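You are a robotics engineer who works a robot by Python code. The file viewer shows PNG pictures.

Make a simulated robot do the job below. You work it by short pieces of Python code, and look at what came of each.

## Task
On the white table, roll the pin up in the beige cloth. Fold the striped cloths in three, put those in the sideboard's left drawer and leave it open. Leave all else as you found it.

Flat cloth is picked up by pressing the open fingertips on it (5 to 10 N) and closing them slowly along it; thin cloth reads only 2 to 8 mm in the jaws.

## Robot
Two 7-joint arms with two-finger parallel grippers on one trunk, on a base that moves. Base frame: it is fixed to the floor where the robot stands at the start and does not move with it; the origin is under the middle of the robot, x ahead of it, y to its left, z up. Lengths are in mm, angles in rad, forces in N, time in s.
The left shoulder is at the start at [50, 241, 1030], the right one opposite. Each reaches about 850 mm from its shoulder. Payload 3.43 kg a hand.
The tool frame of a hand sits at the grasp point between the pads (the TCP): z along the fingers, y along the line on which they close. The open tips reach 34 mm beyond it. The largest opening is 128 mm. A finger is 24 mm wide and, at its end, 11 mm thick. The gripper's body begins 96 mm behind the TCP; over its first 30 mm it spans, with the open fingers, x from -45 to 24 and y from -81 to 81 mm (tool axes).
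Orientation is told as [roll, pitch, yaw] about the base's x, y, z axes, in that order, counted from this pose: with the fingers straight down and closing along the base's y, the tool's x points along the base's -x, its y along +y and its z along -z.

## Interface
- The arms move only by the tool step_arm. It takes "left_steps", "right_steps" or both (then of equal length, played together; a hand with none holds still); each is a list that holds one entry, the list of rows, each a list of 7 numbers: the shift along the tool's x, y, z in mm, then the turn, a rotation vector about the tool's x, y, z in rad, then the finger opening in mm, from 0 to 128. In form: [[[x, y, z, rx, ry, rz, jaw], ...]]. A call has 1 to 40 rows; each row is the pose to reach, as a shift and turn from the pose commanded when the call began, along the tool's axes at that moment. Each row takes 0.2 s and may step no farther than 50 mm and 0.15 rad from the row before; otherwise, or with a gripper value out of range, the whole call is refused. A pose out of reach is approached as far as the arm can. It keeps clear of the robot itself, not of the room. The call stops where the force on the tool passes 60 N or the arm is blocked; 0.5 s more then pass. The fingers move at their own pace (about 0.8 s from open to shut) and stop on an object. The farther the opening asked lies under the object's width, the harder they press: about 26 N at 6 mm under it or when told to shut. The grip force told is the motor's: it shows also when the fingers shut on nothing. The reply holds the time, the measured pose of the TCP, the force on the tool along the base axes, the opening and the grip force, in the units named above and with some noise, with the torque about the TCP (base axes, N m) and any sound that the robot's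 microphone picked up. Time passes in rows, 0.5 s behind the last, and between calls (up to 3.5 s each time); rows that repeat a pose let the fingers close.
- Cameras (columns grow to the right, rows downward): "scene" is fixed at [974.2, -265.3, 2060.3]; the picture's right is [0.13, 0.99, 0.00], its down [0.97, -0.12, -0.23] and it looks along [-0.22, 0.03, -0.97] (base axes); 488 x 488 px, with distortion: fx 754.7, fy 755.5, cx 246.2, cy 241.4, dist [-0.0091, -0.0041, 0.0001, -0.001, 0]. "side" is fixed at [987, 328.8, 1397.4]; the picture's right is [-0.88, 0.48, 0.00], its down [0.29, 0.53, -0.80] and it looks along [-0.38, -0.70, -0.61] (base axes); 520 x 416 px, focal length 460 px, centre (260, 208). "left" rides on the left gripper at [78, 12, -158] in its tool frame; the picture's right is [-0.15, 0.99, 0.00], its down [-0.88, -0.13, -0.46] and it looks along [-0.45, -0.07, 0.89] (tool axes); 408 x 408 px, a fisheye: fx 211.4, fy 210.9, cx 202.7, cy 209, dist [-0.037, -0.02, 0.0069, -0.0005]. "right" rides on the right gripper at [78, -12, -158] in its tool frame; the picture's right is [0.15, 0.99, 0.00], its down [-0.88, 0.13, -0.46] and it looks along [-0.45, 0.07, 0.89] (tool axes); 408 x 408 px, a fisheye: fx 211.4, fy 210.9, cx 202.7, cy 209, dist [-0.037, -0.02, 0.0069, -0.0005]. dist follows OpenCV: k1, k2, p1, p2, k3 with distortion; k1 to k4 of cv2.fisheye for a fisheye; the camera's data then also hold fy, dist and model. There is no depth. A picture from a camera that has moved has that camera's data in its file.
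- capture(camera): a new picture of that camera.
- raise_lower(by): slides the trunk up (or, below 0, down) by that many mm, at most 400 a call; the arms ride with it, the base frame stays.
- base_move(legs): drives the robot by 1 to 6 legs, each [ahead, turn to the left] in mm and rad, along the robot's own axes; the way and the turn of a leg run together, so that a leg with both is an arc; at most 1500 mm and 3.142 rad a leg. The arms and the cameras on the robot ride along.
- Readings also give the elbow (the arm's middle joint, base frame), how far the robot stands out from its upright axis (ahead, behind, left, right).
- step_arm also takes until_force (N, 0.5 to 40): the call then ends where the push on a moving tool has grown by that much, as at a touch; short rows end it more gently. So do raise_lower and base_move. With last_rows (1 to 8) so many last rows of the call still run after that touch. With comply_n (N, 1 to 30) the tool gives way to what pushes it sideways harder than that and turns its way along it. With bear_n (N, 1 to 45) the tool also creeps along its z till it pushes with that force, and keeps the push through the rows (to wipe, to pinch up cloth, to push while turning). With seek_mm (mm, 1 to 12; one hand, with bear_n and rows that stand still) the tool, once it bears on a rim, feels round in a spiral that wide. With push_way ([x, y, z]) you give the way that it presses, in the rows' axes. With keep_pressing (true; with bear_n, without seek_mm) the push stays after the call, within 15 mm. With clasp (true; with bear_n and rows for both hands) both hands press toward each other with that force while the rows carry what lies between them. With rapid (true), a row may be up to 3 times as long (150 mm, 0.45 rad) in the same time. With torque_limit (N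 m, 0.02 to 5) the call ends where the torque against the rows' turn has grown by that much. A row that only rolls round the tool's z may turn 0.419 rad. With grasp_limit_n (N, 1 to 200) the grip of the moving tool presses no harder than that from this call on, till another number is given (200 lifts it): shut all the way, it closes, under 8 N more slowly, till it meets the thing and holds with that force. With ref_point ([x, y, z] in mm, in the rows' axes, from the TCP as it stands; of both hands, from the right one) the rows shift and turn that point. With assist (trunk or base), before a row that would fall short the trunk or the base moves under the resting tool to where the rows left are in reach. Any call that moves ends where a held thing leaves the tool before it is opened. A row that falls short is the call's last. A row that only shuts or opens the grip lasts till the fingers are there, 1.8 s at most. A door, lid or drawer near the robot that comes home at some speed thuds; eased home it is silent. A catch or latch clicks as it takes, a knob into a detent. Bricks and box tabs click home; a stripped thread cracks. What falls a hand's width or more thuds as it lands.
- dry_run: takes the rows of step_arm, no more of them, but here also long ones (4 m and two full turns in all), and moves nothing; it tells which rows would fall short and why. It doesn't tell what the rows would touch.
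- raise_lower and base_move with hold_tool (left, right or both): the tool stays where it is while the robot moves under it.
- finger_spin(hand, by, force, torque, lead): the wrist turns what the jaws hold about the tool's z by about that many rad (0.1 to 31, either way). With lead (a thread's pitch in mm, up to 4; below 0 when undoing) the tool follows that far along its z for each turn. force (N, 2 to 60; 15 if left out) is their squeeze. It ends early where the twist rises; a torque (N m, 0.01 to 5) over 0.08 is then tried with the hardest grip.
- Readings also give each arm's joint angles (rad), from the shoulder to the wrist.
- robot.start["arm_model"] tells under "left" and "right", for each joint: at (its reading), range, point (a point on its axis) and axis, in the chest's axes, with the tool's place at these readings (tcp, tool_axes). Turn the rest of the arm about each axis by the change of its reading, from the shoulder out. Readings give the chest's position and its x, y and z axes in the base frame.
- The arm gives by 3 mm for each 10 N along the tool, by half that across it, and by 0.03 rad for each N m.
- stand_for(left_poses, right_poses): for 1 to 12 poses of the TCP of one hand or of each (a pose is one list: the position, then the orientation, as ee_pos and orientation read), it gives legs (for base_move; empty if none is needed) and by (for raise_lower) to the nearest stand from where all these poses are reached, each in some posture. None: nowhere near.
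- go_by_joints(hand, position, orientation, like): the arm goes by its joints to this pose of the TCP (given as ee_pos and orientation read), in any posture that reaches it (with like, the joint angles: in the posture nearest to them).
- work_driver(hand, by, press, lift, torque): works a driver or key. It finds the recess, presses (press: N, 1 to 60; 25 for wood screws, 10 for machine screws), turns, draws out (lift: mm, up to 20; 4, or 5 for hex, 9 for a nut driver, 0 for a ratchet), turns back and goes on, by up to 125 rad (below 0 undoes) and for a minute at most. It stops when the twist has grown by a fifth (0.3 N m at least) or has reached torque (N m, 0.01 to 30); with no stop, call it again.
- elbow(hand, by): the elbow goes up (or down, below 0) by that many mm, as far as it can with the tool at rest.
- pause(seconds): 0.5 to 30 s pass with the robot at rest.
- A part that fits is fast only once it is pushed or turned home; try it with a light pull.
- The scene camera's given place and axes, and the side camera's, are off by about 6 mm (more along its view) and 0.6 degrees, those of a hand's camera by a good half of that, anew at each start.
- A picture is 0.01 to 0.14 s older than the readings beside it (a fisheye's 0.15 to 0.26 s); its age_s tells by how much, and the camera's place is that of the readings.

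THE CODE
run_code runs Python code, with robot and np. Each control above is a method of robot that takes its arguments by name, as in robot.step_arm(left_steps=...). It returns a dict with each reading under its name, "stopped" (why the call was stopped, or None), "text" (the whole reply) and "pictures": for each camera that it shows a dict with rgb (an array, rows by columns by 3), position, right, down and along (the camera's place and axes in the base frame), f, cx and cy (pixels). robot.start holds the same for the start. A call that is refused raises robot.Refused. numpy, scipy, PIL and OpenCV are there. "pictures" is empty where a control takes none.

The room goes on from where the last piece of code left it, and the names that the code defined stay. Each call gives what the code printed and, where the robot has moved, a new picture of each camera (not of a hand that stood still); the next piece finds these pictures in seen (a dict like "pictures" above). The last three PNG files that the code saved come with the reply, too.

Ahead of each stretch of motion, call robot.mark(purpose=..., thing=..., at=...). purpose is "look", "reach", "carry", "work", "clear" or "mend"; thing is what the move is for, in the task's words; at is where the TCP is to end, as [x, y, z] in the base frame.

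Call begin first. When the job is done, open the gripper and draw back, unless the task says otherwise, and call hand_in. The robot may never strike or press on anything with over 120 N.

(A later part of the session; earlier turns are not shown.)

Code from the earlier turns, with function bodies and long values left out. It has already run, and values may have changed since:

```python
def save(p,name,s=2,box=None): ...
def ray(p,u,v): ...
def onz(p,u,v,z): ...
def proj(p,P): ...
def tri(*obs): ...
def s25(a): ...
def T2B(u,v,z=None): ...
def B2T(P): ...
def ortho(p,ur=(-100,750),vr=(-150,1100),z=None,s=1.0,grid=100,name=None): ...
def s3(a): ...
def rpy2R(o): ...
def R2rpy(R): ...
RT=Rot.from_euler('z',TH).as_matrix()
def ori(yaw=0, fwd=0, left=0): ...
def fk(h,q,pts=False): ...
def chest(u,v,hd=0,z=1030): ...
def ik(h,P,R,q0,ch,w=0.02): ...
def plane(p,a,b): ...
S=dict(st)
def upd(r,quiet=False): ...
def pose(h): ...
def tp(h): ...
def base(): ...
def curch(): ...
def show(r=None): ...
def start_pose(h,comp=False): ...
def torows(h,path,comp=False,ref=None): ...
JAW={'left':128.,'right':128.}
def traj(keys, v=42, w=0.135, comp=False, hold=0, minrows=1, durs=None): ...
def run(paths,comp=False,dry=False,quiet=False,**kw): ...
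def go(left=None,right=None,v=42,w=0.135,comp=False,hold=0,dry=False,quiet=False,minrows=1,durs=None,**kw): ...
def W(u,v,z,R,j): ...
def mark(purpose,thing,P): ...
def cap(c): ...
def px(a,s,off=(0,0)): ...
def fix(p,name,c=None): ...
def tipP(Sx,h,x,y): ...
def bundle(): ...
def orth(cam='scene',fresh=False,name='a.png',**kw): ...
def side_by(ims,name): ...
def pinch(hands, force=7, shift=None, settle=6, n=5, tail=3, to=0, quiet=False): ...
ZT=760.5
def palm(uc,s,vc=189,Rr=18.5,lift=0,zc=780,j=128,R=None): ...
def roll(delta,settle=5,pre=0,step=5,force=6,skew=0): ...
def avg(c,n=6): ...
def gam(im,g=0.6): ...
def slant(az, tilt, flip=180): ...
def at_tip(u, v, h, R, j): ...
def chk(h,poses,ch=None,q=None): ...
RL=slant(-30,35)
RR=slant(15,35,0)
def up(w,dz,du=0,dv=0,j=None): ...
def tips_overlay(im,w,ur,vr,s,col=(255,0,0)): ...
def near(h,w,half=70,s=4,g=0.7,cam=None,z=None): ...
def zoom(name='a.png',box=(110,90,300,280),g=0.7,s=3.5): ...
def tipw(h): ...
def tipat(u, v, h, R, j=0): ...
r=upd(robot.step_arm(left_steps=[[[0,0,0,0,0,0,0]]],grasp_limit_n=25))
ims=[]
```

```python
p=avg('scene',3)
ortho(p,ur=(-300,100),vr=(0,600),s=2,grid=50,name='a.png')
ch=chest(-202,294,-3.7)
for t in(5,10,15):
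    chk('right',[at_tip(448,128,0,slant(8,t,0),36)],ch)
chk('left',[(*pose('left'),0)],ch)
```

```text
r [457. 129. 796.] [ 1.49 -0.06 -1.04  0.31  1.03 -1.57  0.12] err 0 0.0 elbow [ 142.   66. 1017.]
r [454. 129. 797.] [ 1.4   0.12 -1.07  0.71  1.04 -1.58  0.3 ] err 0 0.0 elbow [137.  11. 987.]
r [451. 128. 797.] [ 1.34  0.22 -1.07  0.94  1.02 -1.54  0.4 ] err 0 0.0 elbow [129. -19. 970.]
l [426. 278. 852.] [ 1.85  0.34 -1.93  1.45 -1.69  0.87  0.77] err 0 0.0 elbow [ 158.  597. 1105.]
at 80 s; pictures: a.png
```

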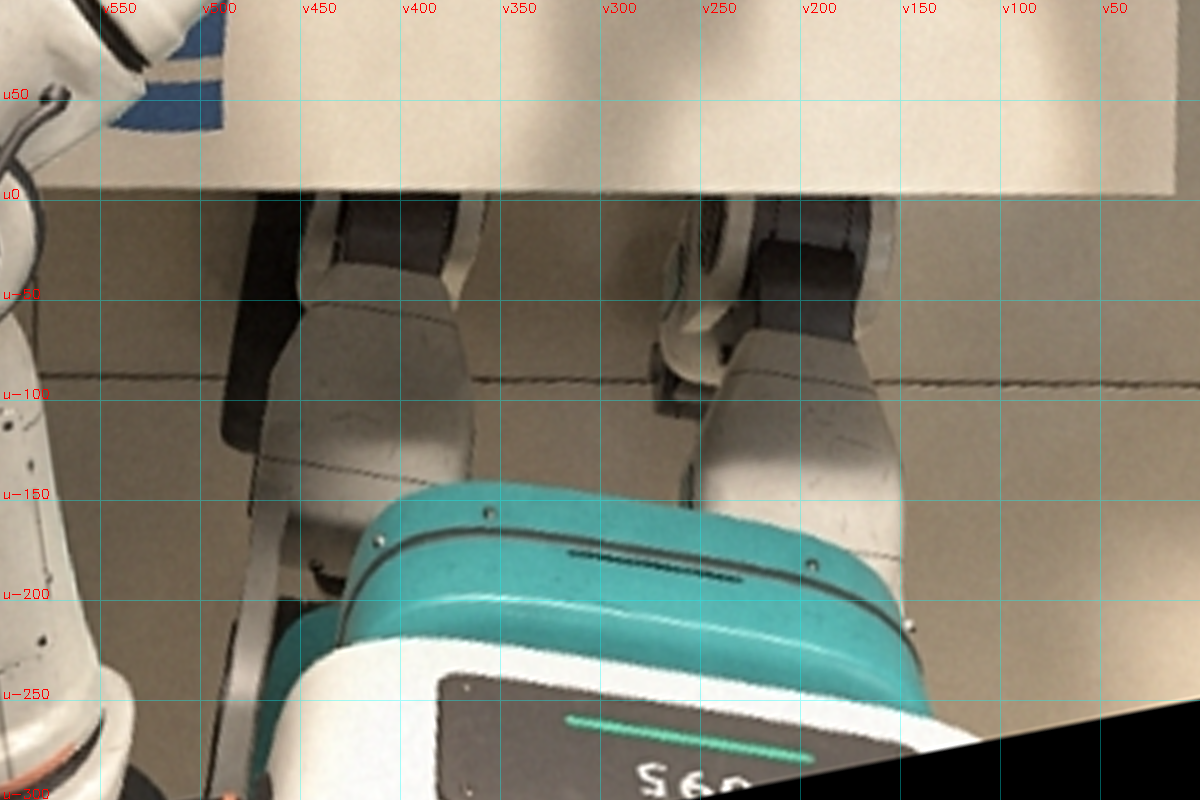

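```python
mark('mend','black striped cloth',at_tip(450,128,0,slant(8,8,0),36)[0])
upd(robot.base_move(legs=[[85,0.1]],hold_tool='both'))
RR=slant(8,8,0);gr=at_tip(445,129,2,RR,36)
chk('right',[gr])
go(right=[up(gr,24)],v=25)
side_by([near('right',gr,g=0.6),near('left',gr,g=0.6)],'a.png')
```

```text
t 82.9 stopped None base [-189.2  287.8   -3.5] chest z 1030.2
  l [425.4 276.2 851.8] z [ 0.49 -0.29 -0.82] x [ 0.71 -0.41  0.57] F [ 0.2  0.8 -0.8] w 2.6 g 3.2 q [ 1.86  0.35 -1.93  1.51 -1.72  0.87  0.82]
  r [435.1 102.2 850.6] z [ 0.54  0.15 -0.83] x [-0.8  -0.22 -0.56] F [ 0.8  0.2 -1. ] w 0.0 g 20.3 q [ 1.2   0.56 -0.97  1.56  0.95 -1.42  0.48]
r [452. 130. 798.] [ 1.38  0.14 -1.04  0.79  1.02 -1.64  0.34] err 0 0.0 elbow [149.   4. 981.]
t 84.7 stopped None base [-189.1  287.8   -3.5] chest z 1030.2
  l [425.3 276.3 851.9] z [ 0.49 -0.29 -0.82] x [ 0.71 -0.41  0.57] F [ 0.4  0.4 -0.7] w 2.6 g 3.6 q [ 1.86  0.35 -1.93  1.51 -1.72  0.87  0.82]
  r [451.9 129.5 822.2] z [ 0.14  0.02 -0.99] x [-0.98 -0.14 -0.14] F [0.4 1.  0.7] w 35.9 g 0.1 q [ 1.42  0.14 -1.05  0.78  1.06 -1.67  0.34]
  | right joints allow a turn about the tool's z of: [2.793, -3.316]
at 85 s; pictures: scene, right, side, a.png
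```

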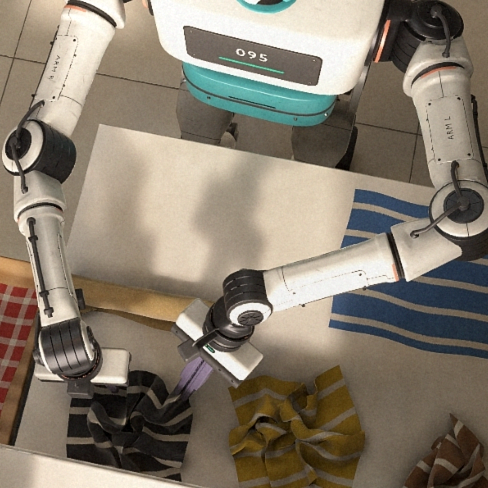

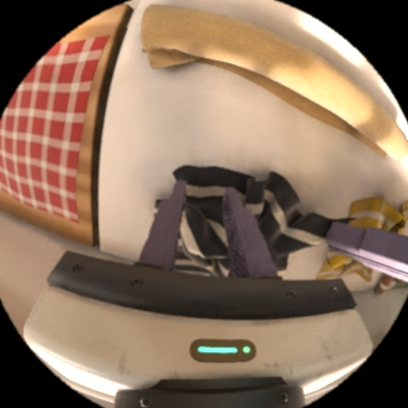

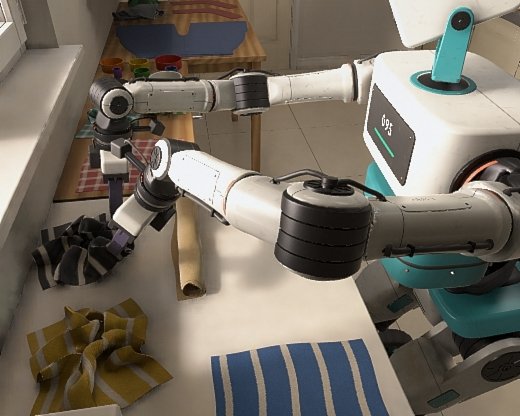

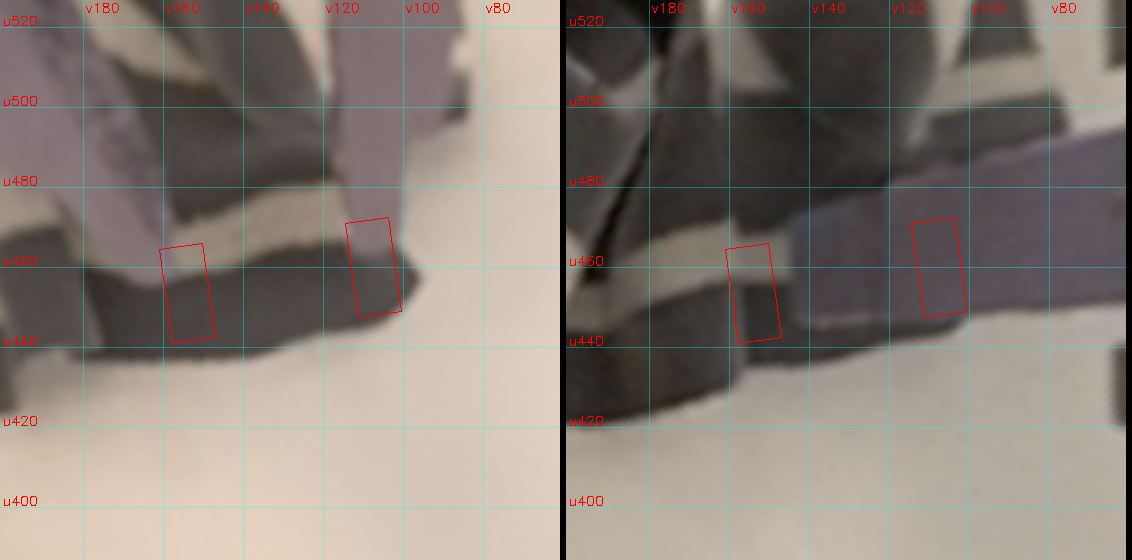

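```python
gr=at_tip(446,129,2.5,RR,36)
go(right=[gr],v=12,quiet=True)
pinch(['right'],8,settle=4,n=5,tail=4)
zoom()
```

```text
t 93.7 stopped None base [-189.1  287.8   -3.5] chest z 1030.2
  l [425.  276.5 852.3] z [ 0.5  -0.29 -0.82] x [ 0.71 -0.41  0.57] F [ 0.2  0.3 -0.8] w 2.6 g 3.0 q [ 1.86  0.35 -1.93  1.51 -1.72  0.87  0.82]
  r [454.7 131.1 796.9] z [ 0.14  0.02 -0.99] x [-0.98 -0.14 -0.14] F [0.2 1.1 8.1] w 5.9 g 3.2 q [ 1.39  0.13 -1.06  0.76  1.03 -1.62  0.33]
  | right joints allow a turn about the tool's z of: [2.793, -3.316]
at 94 s; pictures: scene, right, side, a.png
```

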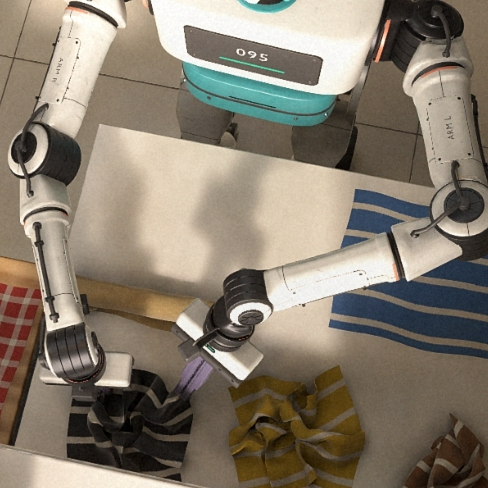

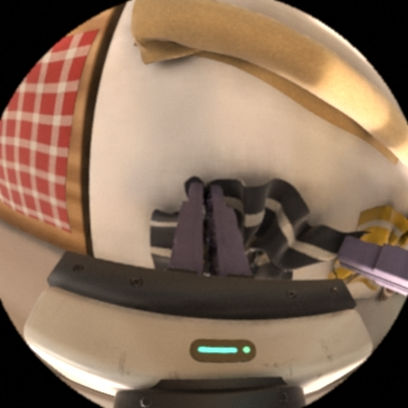

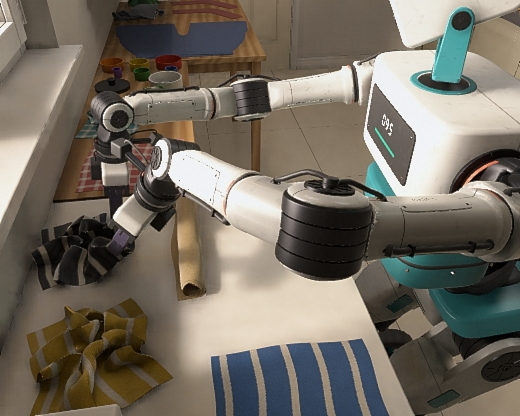

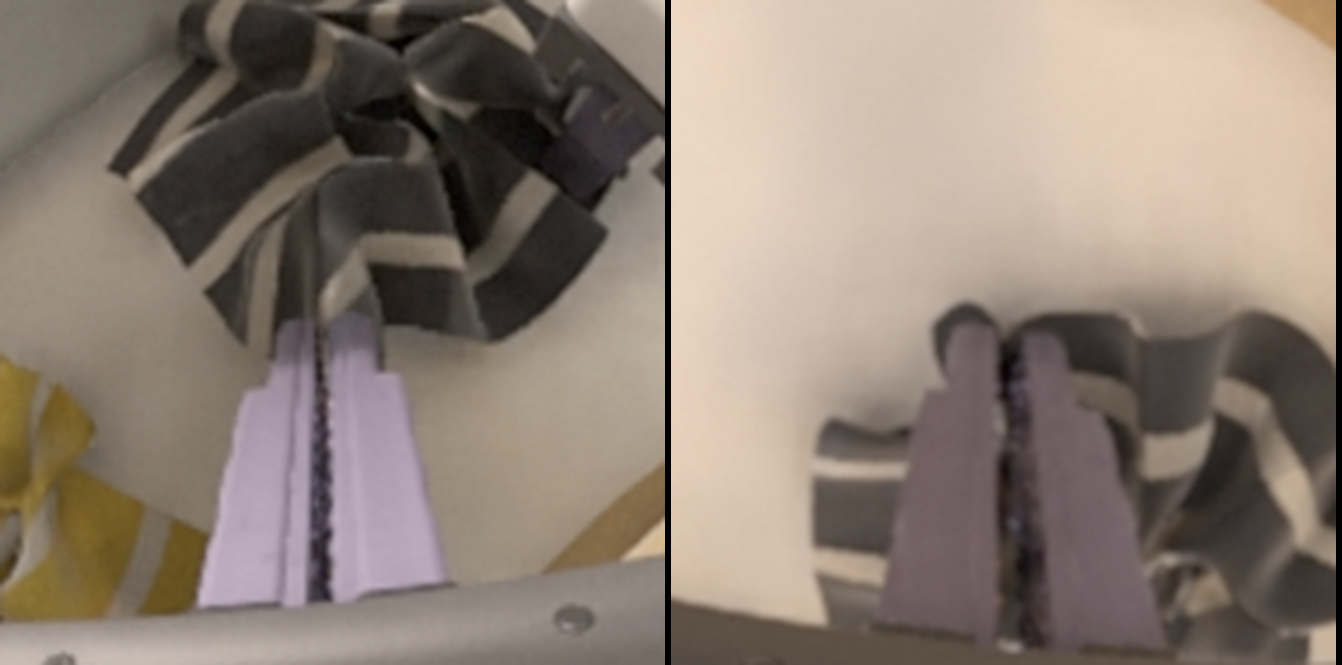

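```python
print(tipw('left'),tipw('right'))
mark('work','black striped cloth',tipat(430,290,130,RL)[0])
RL2=slant(-20,25);RR2=slant(8,15,0)
go(left=[tipat(442,267,64,RL),tipat(440,272,75,RL),tipat(430,290,130,RL2)],right=[tipat(458,132,14,RR),tipat(452,125,65,RR),tipat(430,105,130,RR2)],v=22,comp=True,durs=[2.5,0,0])
zoom(box=(60,40,360,300),s=2.2)
```

```text
[441.8  266.73 824.41] [459.48 131.79 763.25]
t 96.0 stopped None base [-189.1  287.8   -3.5] chest z 1030.2
  l [416.4 294.2 920.9] z [ 0.4  -0.14 -0.91] x [ 0.85 -0.31  0.42] F [ 0.4 -0.3 -2. ] w 2.6 g 3.4 q [ 1.98  0.28 -1.85  1.35 -1.46  1.19  0.78]
  r [421.  103.  921.8] z [ 0.25  0.04 -0.97] x [-0.96 -0.13 -0.25] F [-0.3  0.2 -1.4] w 2.2 g 25.7 q [ 1.47  0.32 -0.93  1.16  1.08 -1.85  0.47]
  | left joints allow a turn about the tool's z of: [3.665, -2.269] | right joints allow a turn about the tool's z of: [2.618, -3.491]
at 97 s; pictures: scene, right, left, side, a.png
```

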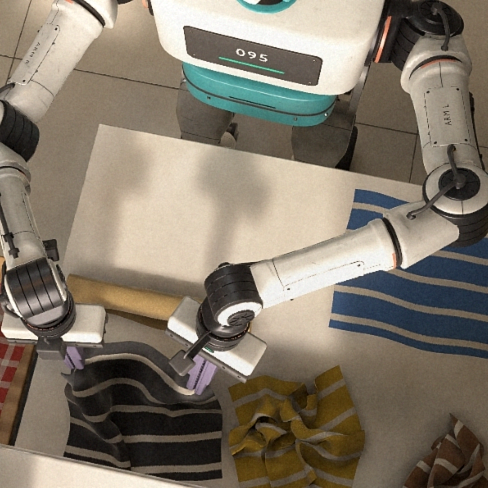

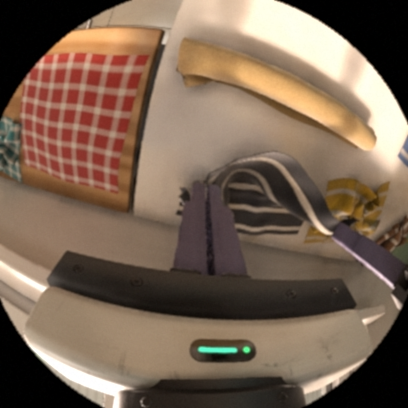

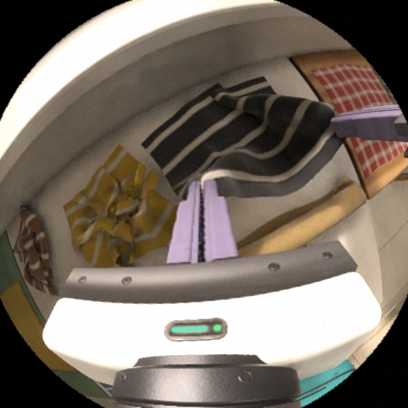

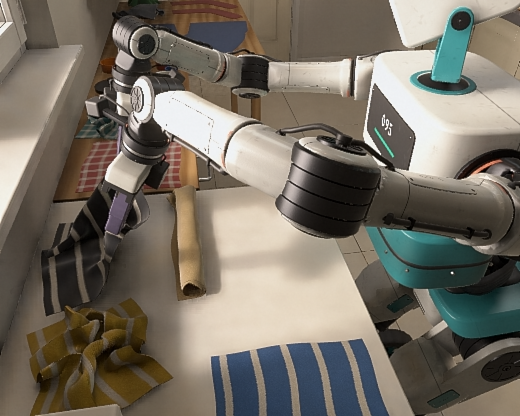

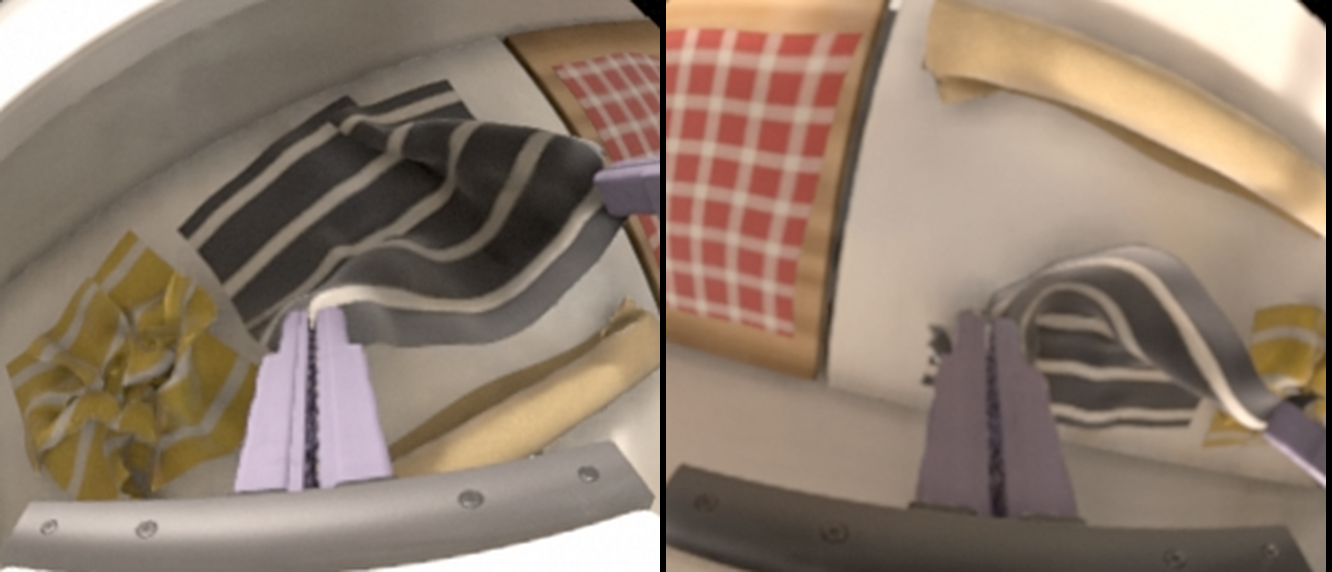

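```python
RL2=slant(-15,15);RR2=slant(5,12,0)
mark('work','black striped cloth',tipat(400,325,285,RL2)[0])
go(left=[tipat(420,305,205,slant(-18,20)),tipat(400,325,285,RL2)],right=[tipat(420,103,205,slant(7,14,0)),tipat(400,120,285,RR2)],v=28)
ch=chest(-275,293,-3.5)
for v in(150,270,390):
    chk('left',[tipat(230,v,0,ori(180))],ch);chk('right',[tipat(90,v,0,ori(0))],ch)
zoom(box=(20,20,390,300),s=1.8)
```

```text
t 98.8 stopped None base [-189.1  287.8   -3.5] chest z 1030.4
  l [ 391.9  328.4 1078.1] z [ 0.25 -0.07 -0.97] x [ 0.93 -0.25  0.26] F [ 1.6 -0.4 -1. ] w 2.6 g 3.3 q [ 2.18  0.16 -1.74  0.91 -1.19  1.66  0.56]
  r [ 392.4  120.5 1078.2] z [ 0.21  0.01 -0.98] x [-0.97 -0.09 -0.21] F [ 0.5  0.2 -2.3] w 2.2 g 25.9 q [ 1.98  0.22 -1.31  0.84  1.53 -1.92  0.49]
  | left joints allow a turn about the tool's z of: [3.491, -2.618] | right joints allow a turn about the tool's z of: [2.443, -3.491]
l [230. 150. 794.] [ 1.71 -0.3  -1.89  0.75 -1.21  1.43  1.07] err 0 0.0 elbow [  70.  403. 1065.]
r [ 90. 150. 794.] [ 1.49  0.65 -1.48  2.07  1.54 -1.63  1.36] err 0 0.0 elbow [   7. -138. 1012.]
l [230. 270. 794.] [ 1.81  0.12 -1.93  1.29 -1.24  1.33  1.15] err 0 0.0 elbow [  93.  530. 1096.]
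r [ 90. 270. 794.] [ 1.49  0.26 -1.49  1.86  1.51 -1.66  1.54] err 0 0.0 elbow [  60.  -28. 1006.]
l [230. 390. 794.] [ 1.86  0.46 -1.98  1.56 -1.3   1.31  1.07] err 0 0.0 elbow [  73.  636. 1103.]
r [ 90. 390. 794.] [ 1.5  -0.13 -1.5   1.5   1.49 -1.65  1.56] err 0 0.0 elbow [  67.   91. 1009.]
at 100 s; pictures: scene, right, left, side, a.png
```

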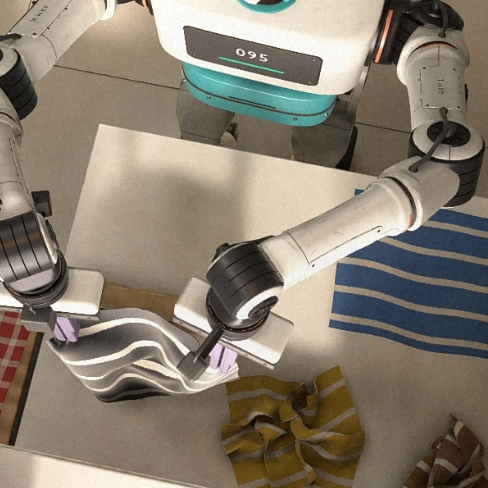

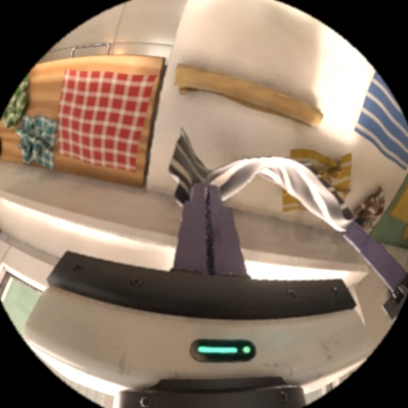

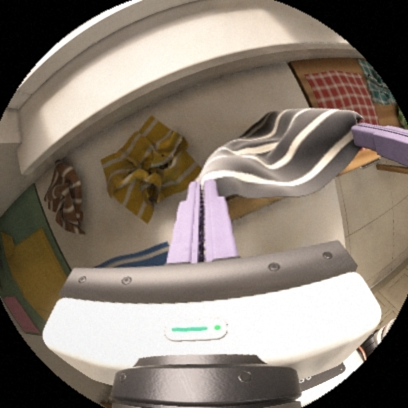

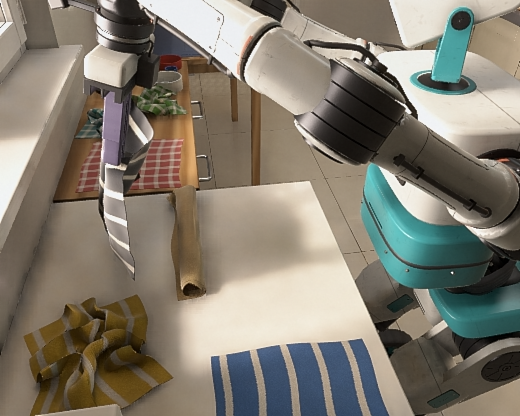

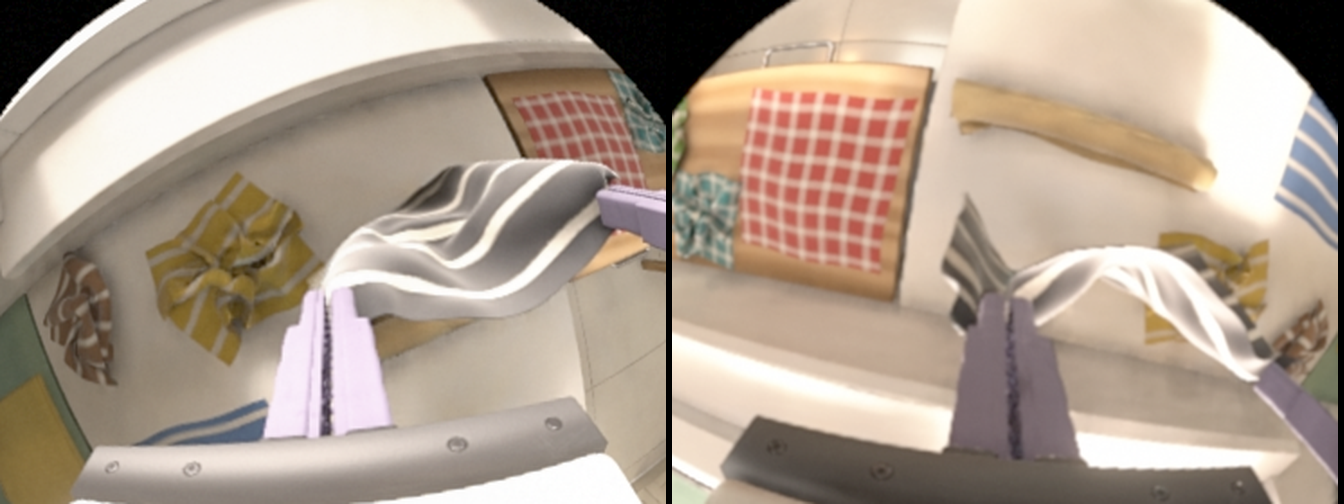

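```python
PS={c:avg(c,3) for c in('scene','side','left','right')}
save(gam(PS['scene']['rgb'],0.8),'a.png',5,(20,270,270,430))
save(gam(PS['side']['rgb'],0.8),'b.png',4,(60,70,240,320))
save(gam(PS['right']['rgb'],1.2),'c.png',5,(150,100,400,270))
```

```text
at 101 s; pictures: a.png, b.png, c.png
```

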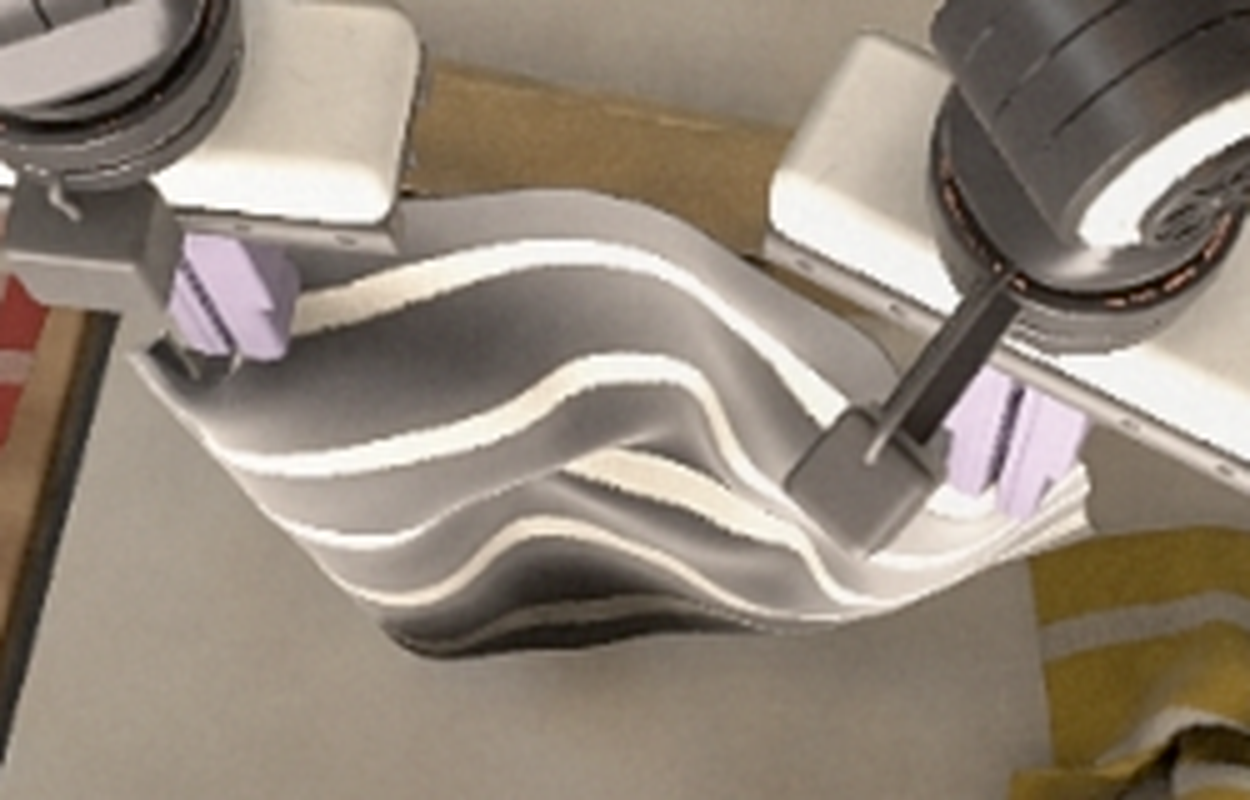

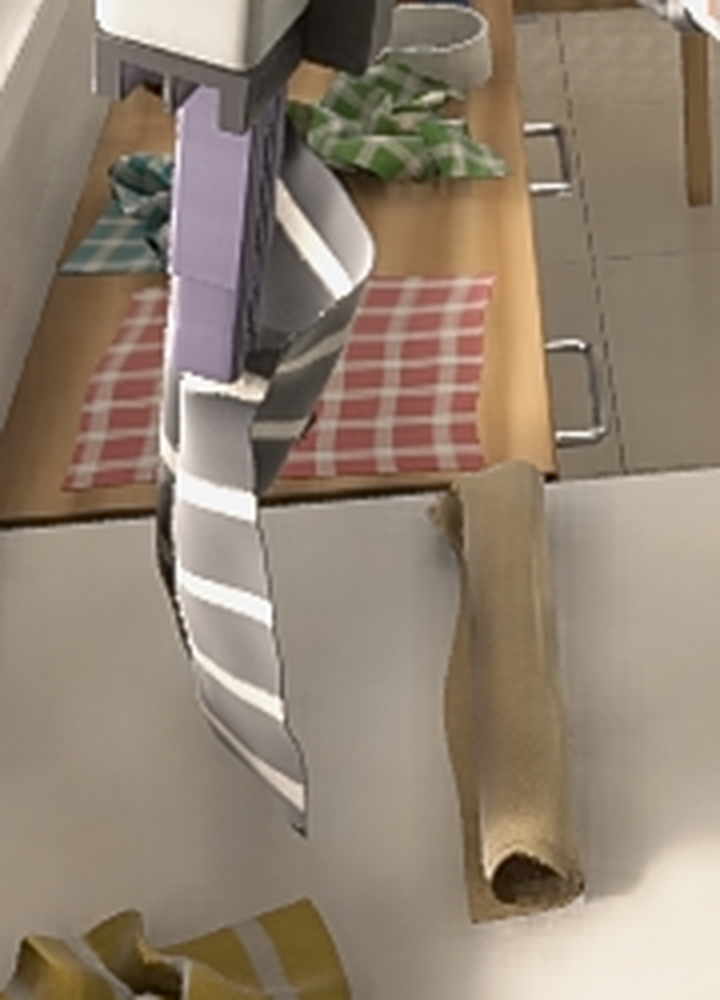

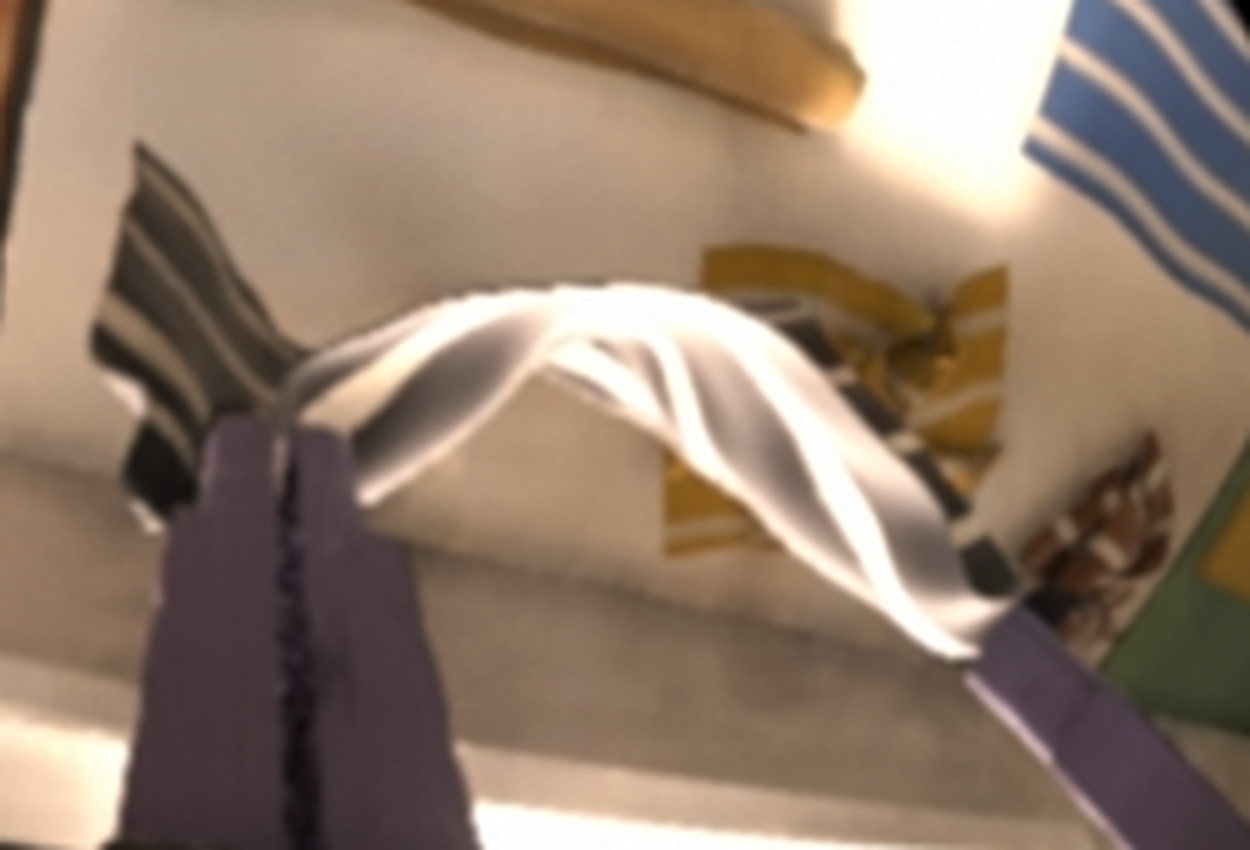

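```python
def T3(*o):
    X,e=tri(*o);return B2T(X).round(),e
print('apex',T3((PS['scene'],*px((600,255),5,(20,270))),(PS['side'],*px((345,282),4,(60,70)))))
print('LL',T3((PS['scene'],*px((1085,525),5,(20,270))),(PS['side'],*px((305,835),4,(60,70)))))
o,d=ray(PS['side'],*px((305,835),4,(60,70)));print([B2T(o+d*(z-o[2])/d[2]).round() for z in(800,820,840,860)])
o,d=ray(PS['right'],*px((138,140),5,(150,100)));print([B2T(o+d*(z-o[2])/d[2]).round() for z in(800,820,840,860)])
print(tipw('left'),tipw('right'))
```

```text
apex (array([ 362.,  205., 1010.]), [0.7, 0.7])
LL (array([401., 347., 820.]), [1.1, 1.1])
[array([406., 327., 800.]), array([402., 348., 820.]), array([398., 368., 840.]), array([394., 388., 860.])]
[array([421.,  63., 800.]), array([414.,  65., 820.]), array([408.,  67., 840.]), array([401.,  69., 860.])]
[ 400.38  326.15 1045.24] [ 399.47  120.85 1044.95]
at 101 s; pictures: none, as the robot has not moved
```

```python
RL3=slant(-12,10);RR3=slant(4,8,0)
mark('carry','black striped cloth',tipat(60,387,6,RL3)[0])
go(left=[tipat(378,381,295,RL3)],right=[tipat(378,148,295,RR3)],v=20,quiet=True)
upd(robot.base_move(legs=[[-85,0]]))
print(tipw('left'),tipw('right'))
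PS={c:avg(c,3) for c in('scene','side')}
save(gam(PS['scene']['rgb'],0.8),'a.png',4,(40,200,340,400))
save(gam(PS['side']['rgb'],0.8),'b.png',4,(120,70,320,340))
```

```text
t 104.1 stopped None base [-278.3  297.4   -3.8] chest z 1029.6
  l [ 286.5  387.  1089.2] z [ 0.17 -0.04 -0.98] x [ 0.96 -0.2   0.18] F [ 0.3 -0.9 -1.2] w 2.6 g 3.7 q [ 2.21  0.27 -1.74  0.97 -1.16  1.77  0.56]
  r [ 287.6  153.1 1089.2] z [ 0.14  0.01 -0.99] x [-0.99 -0.08 -0.14] F [-0.7  1.1  0.1] w 2.2 g 26.2 q [ 2.04  0.14 -1.36  0.74  1.63 -1.96  0.52]
[ 292.41  385.72 1055.74] [ 292.41  153.48 1055.54]
at 105 s; pictures: scene, right, left, side, a.png, b.png
```

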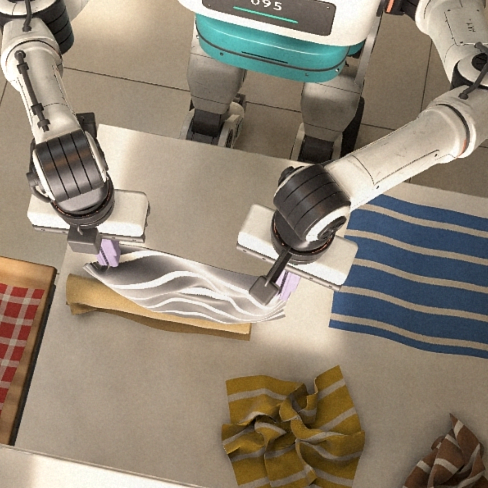

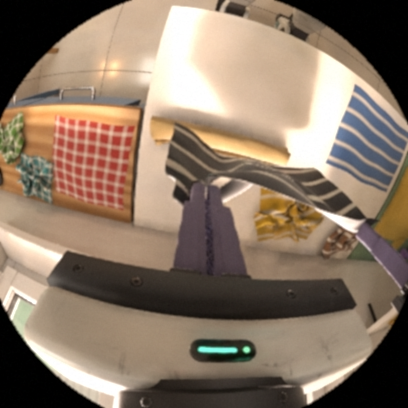

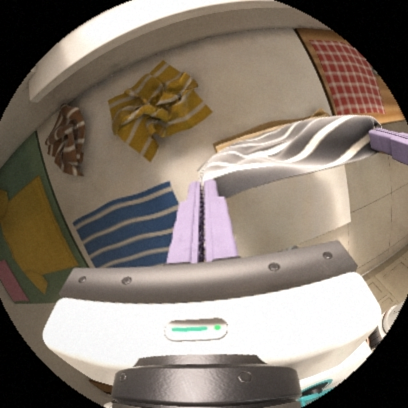

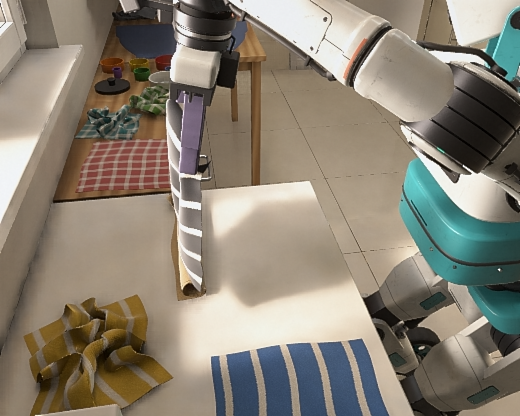

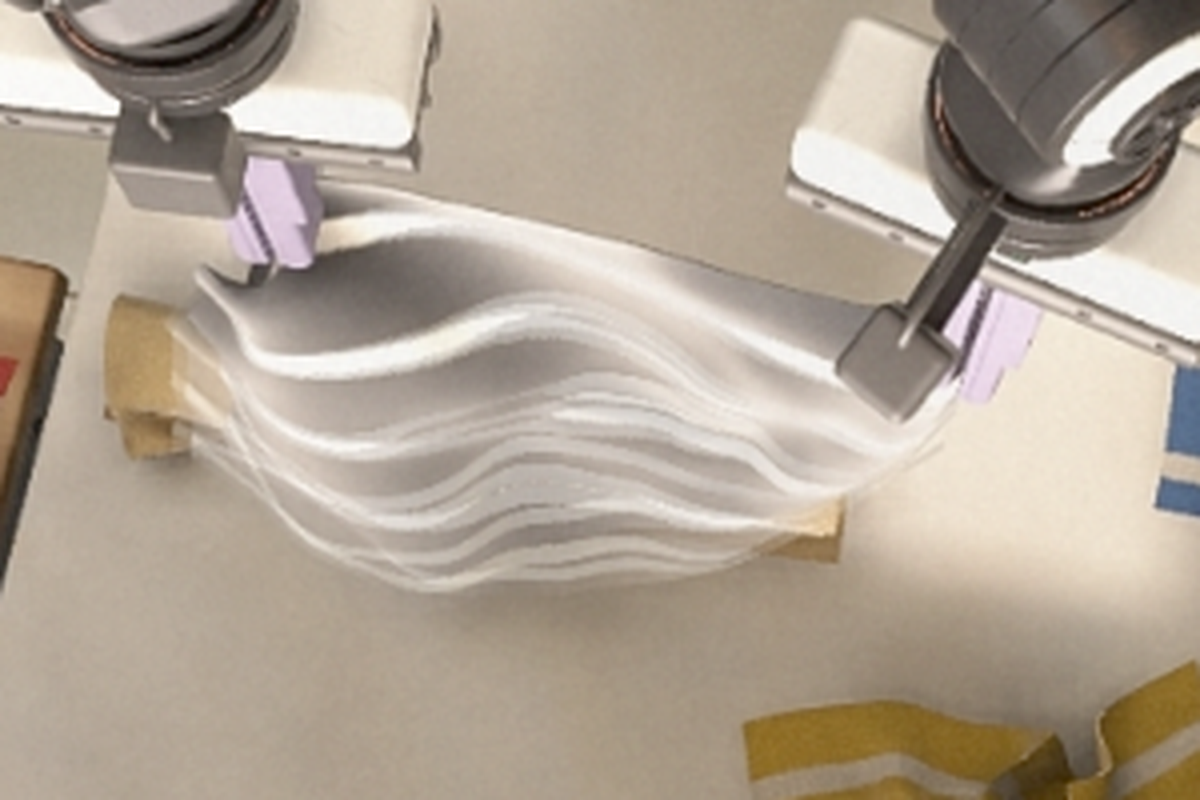

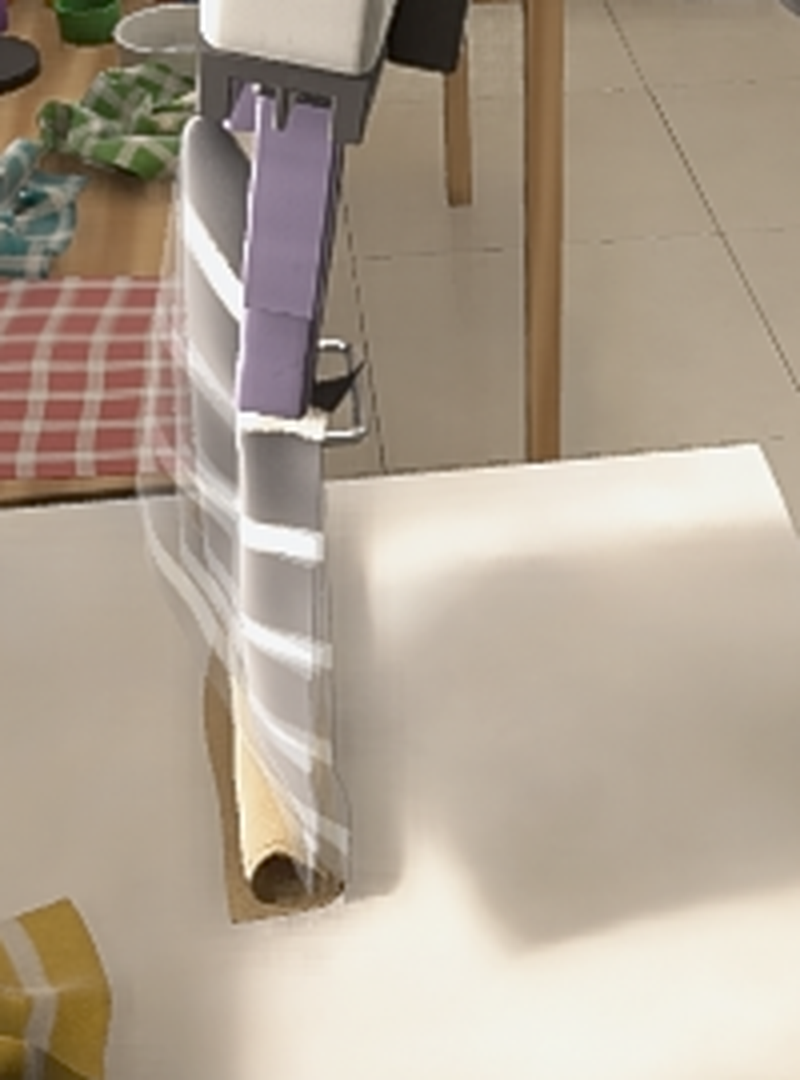

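```python
RL4=slant(-12,6);RR4=slant(4,0,0)
pl=[(262,272),(270,226),(215,170),(125,78),(60,14),(46,4)]
go(left=[tipat(u,387,h,RL3 if i<2 else RL4) for i,(u,h) in enumerate(pl)],right=[tipat(u,152,h,RR3 if i<2 else RR4) for i,(u,h) in enumerate(pl)],v=24)
def top(name='a.png',ur=(-20,380),vr=(60,520),s=2.6,g=0.75,z=None,grid=50):
    p=avg('scene',3);p['rgb']=gam(p['rgb'],g);return ortho(p,ur=ur,vr=vr,s=s,grid=grid,name=name,z=z)
top();zoom('b.png',box=(60,40,360,300),s=2.2)
```

```text
t 111.6 stopped None base [-278.7  297.4   -3.8] chest z 1029.9
  l [ 42.5 387.7 799.2] z [ 0.1  -0.02 -0.99] x [ 0.97 -0.21  0.1 ] F [ 1.3 -0.4  2.3] w 2.6 g 3.6 q [ 1.99  0.59 -1.96  2.36 -1.53  1.22  1.57]
  r [ 46.7 152.5 800.6] z [ 0.01  0.   -1.  ] x [-1.   -0.07 -0.01] F [ 3.  -0.   7.3] w 2.2 g 26.0 q [ 1.64  0.69 -1.62  2.24  1.6  -1.53  1.42]
  | left joints allow a turn about the tool's z of: [4.538, -1.396] | right joints allow a turn about the tool's z of: [1.571, -4.363]
at 112 s; pictures: scene, right, left, side, a.png, b.png
```

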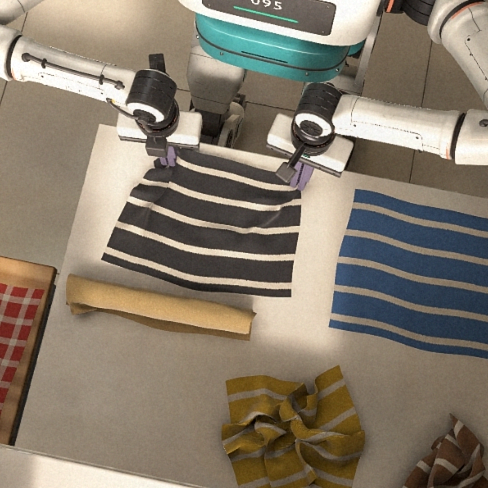

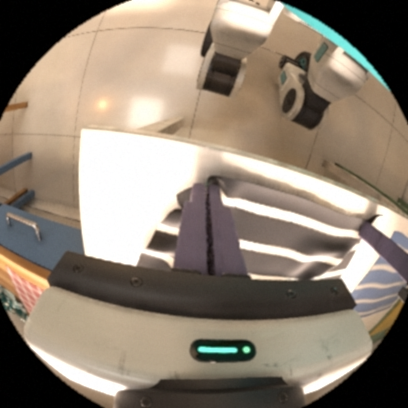

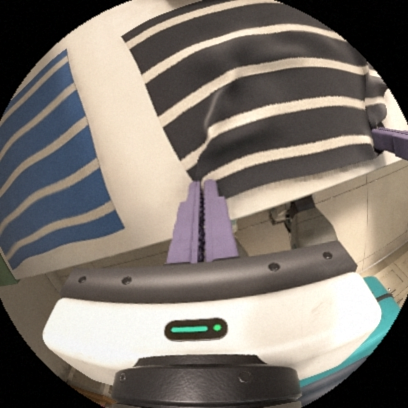

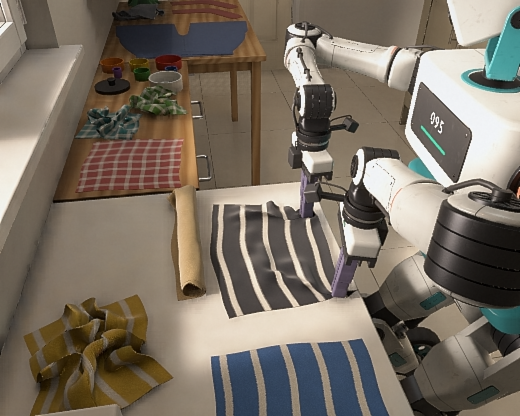

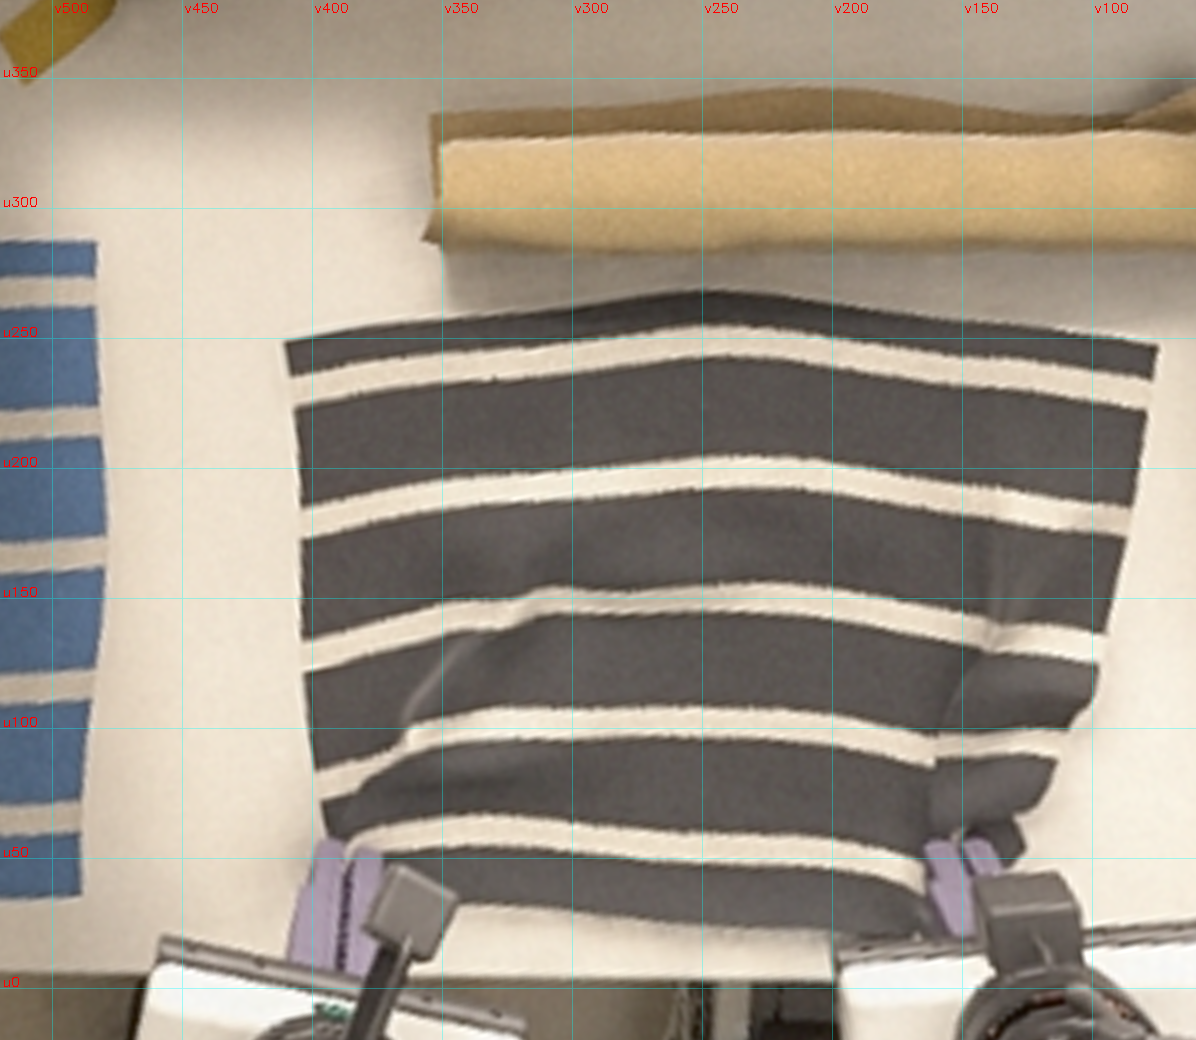

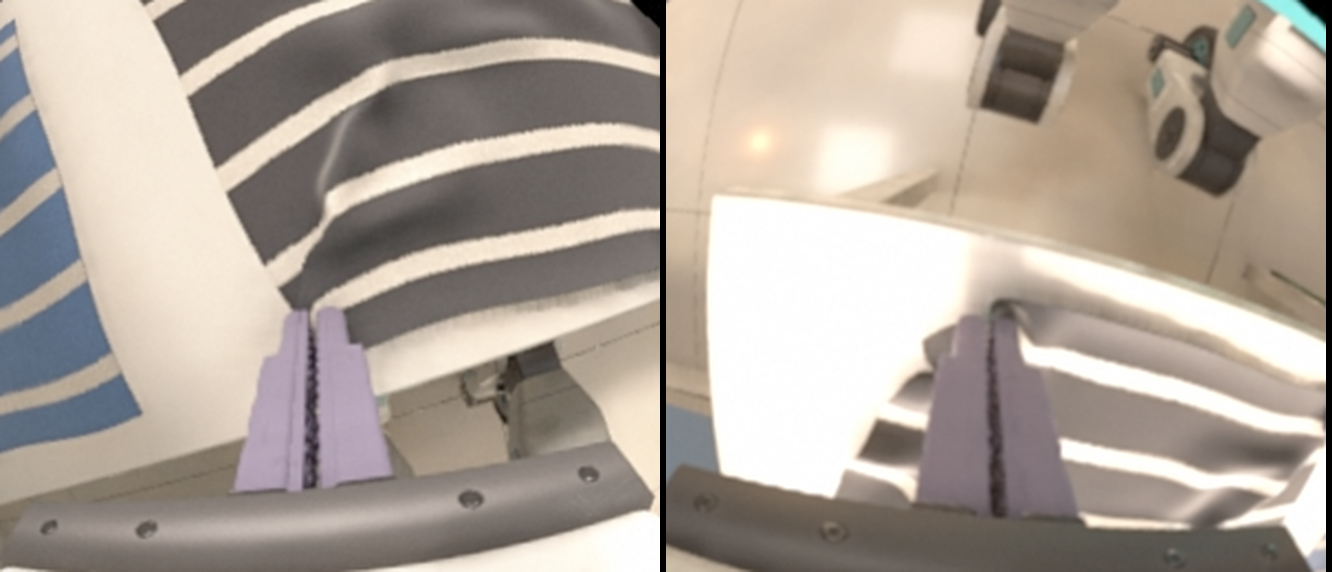

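```python
def unpinch(spec,force=4,n=5,pre=2,quiet=False):
    # spec: hand -> (opening,(du,dv))
    args={}
    for h,(j,sh) in spec.items():
        P,R=pose(h);d=R.T@(RT@np.r_[sh,0])
        rows=[[0,0,0,0,0,0,0.]]*pre
        for i in range(1,n+3):
            f=min(i/n,1);g=min(max(i-0.7,0)/n,1)
            rows.append([*map(float,d*g),0,0,0,float(j*f)])
        args[h+'_steps']=[rows];JAW[h]=j
    return upd(robot.step_arm(**args,bear_n=force),quiet)
mark('work','black striped cloth',T2B(44,404,797))
unpinch({'left':(34,(2,16)),'right':(58,(0,-29))},5)
mark('clear','black striped cloth',T2B(60,410,850))
go(left=[up((*pose('left'),34),20),tipat(70,410,60,ori(180),34)],right=[up((*pose('right'),58),20),tipat(55,115,55,ori(0),40)],v=25,comp=True)
top();zoom('b.png',box=(60,40,360,300),s=2.2)
```

```text
t 113.7 stopped None base [-278.8  297.4   -3.8] chest z 1029.8
  l [ 44.4 402.9 796.8] z [ 0.1  -0.03 -0.99] x [ 0.97 -0.21  0.1 ] F [-0.2 -4.4  3.6] w 32.9 g 0.1 q [ 1.99  0.66 -1.98  2.38 -1.55  1.23  1.53]
  r [ 45.7 123.7 795.6] z [ 0.01  0.01 -1.  ] x [-1.   -0.07 -0.01] F [1.9 3.1 3.3] w 58.5 g 1.3 q [ 1.63  0.8  -1.63  2.27  1.59 -1.53  1.34]
  | left joints allow a turn about the tool's z of: [4.538, -1.396] | right joints allow a turn about the tool's z of: [1.571, -4.189]
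t 115.1 stopped None base [-278.8  297.4   -3.8] chest z 1029.7
  l [ 70.1 409.7 854. ] z [ 0.  0. -1.] x [1. 0. 0.] F [-0.5  0.  -1.2] w 33.7 g 0.0 q [ 2.07  0.68 -1.88  2.2  -1.25  1.37  1.48]
  r [ 55.9 115.1 849.6] z [-0. -0. -1.] x [-1. -0.  0.] F [-1.5  0.1 -0.2] w 40.3 g 0.1 q [ 1.72  0.82 -1.53  2.22  1.75 -1.63  1.34]
  | left joints allow a turn about the tool's z of: [4.538, -1.92] | right joints allow a turn about the tool's z of: [1.745, -4.363]
at 115 s; pictures: scene, right, left, side, a.png, b.png
```

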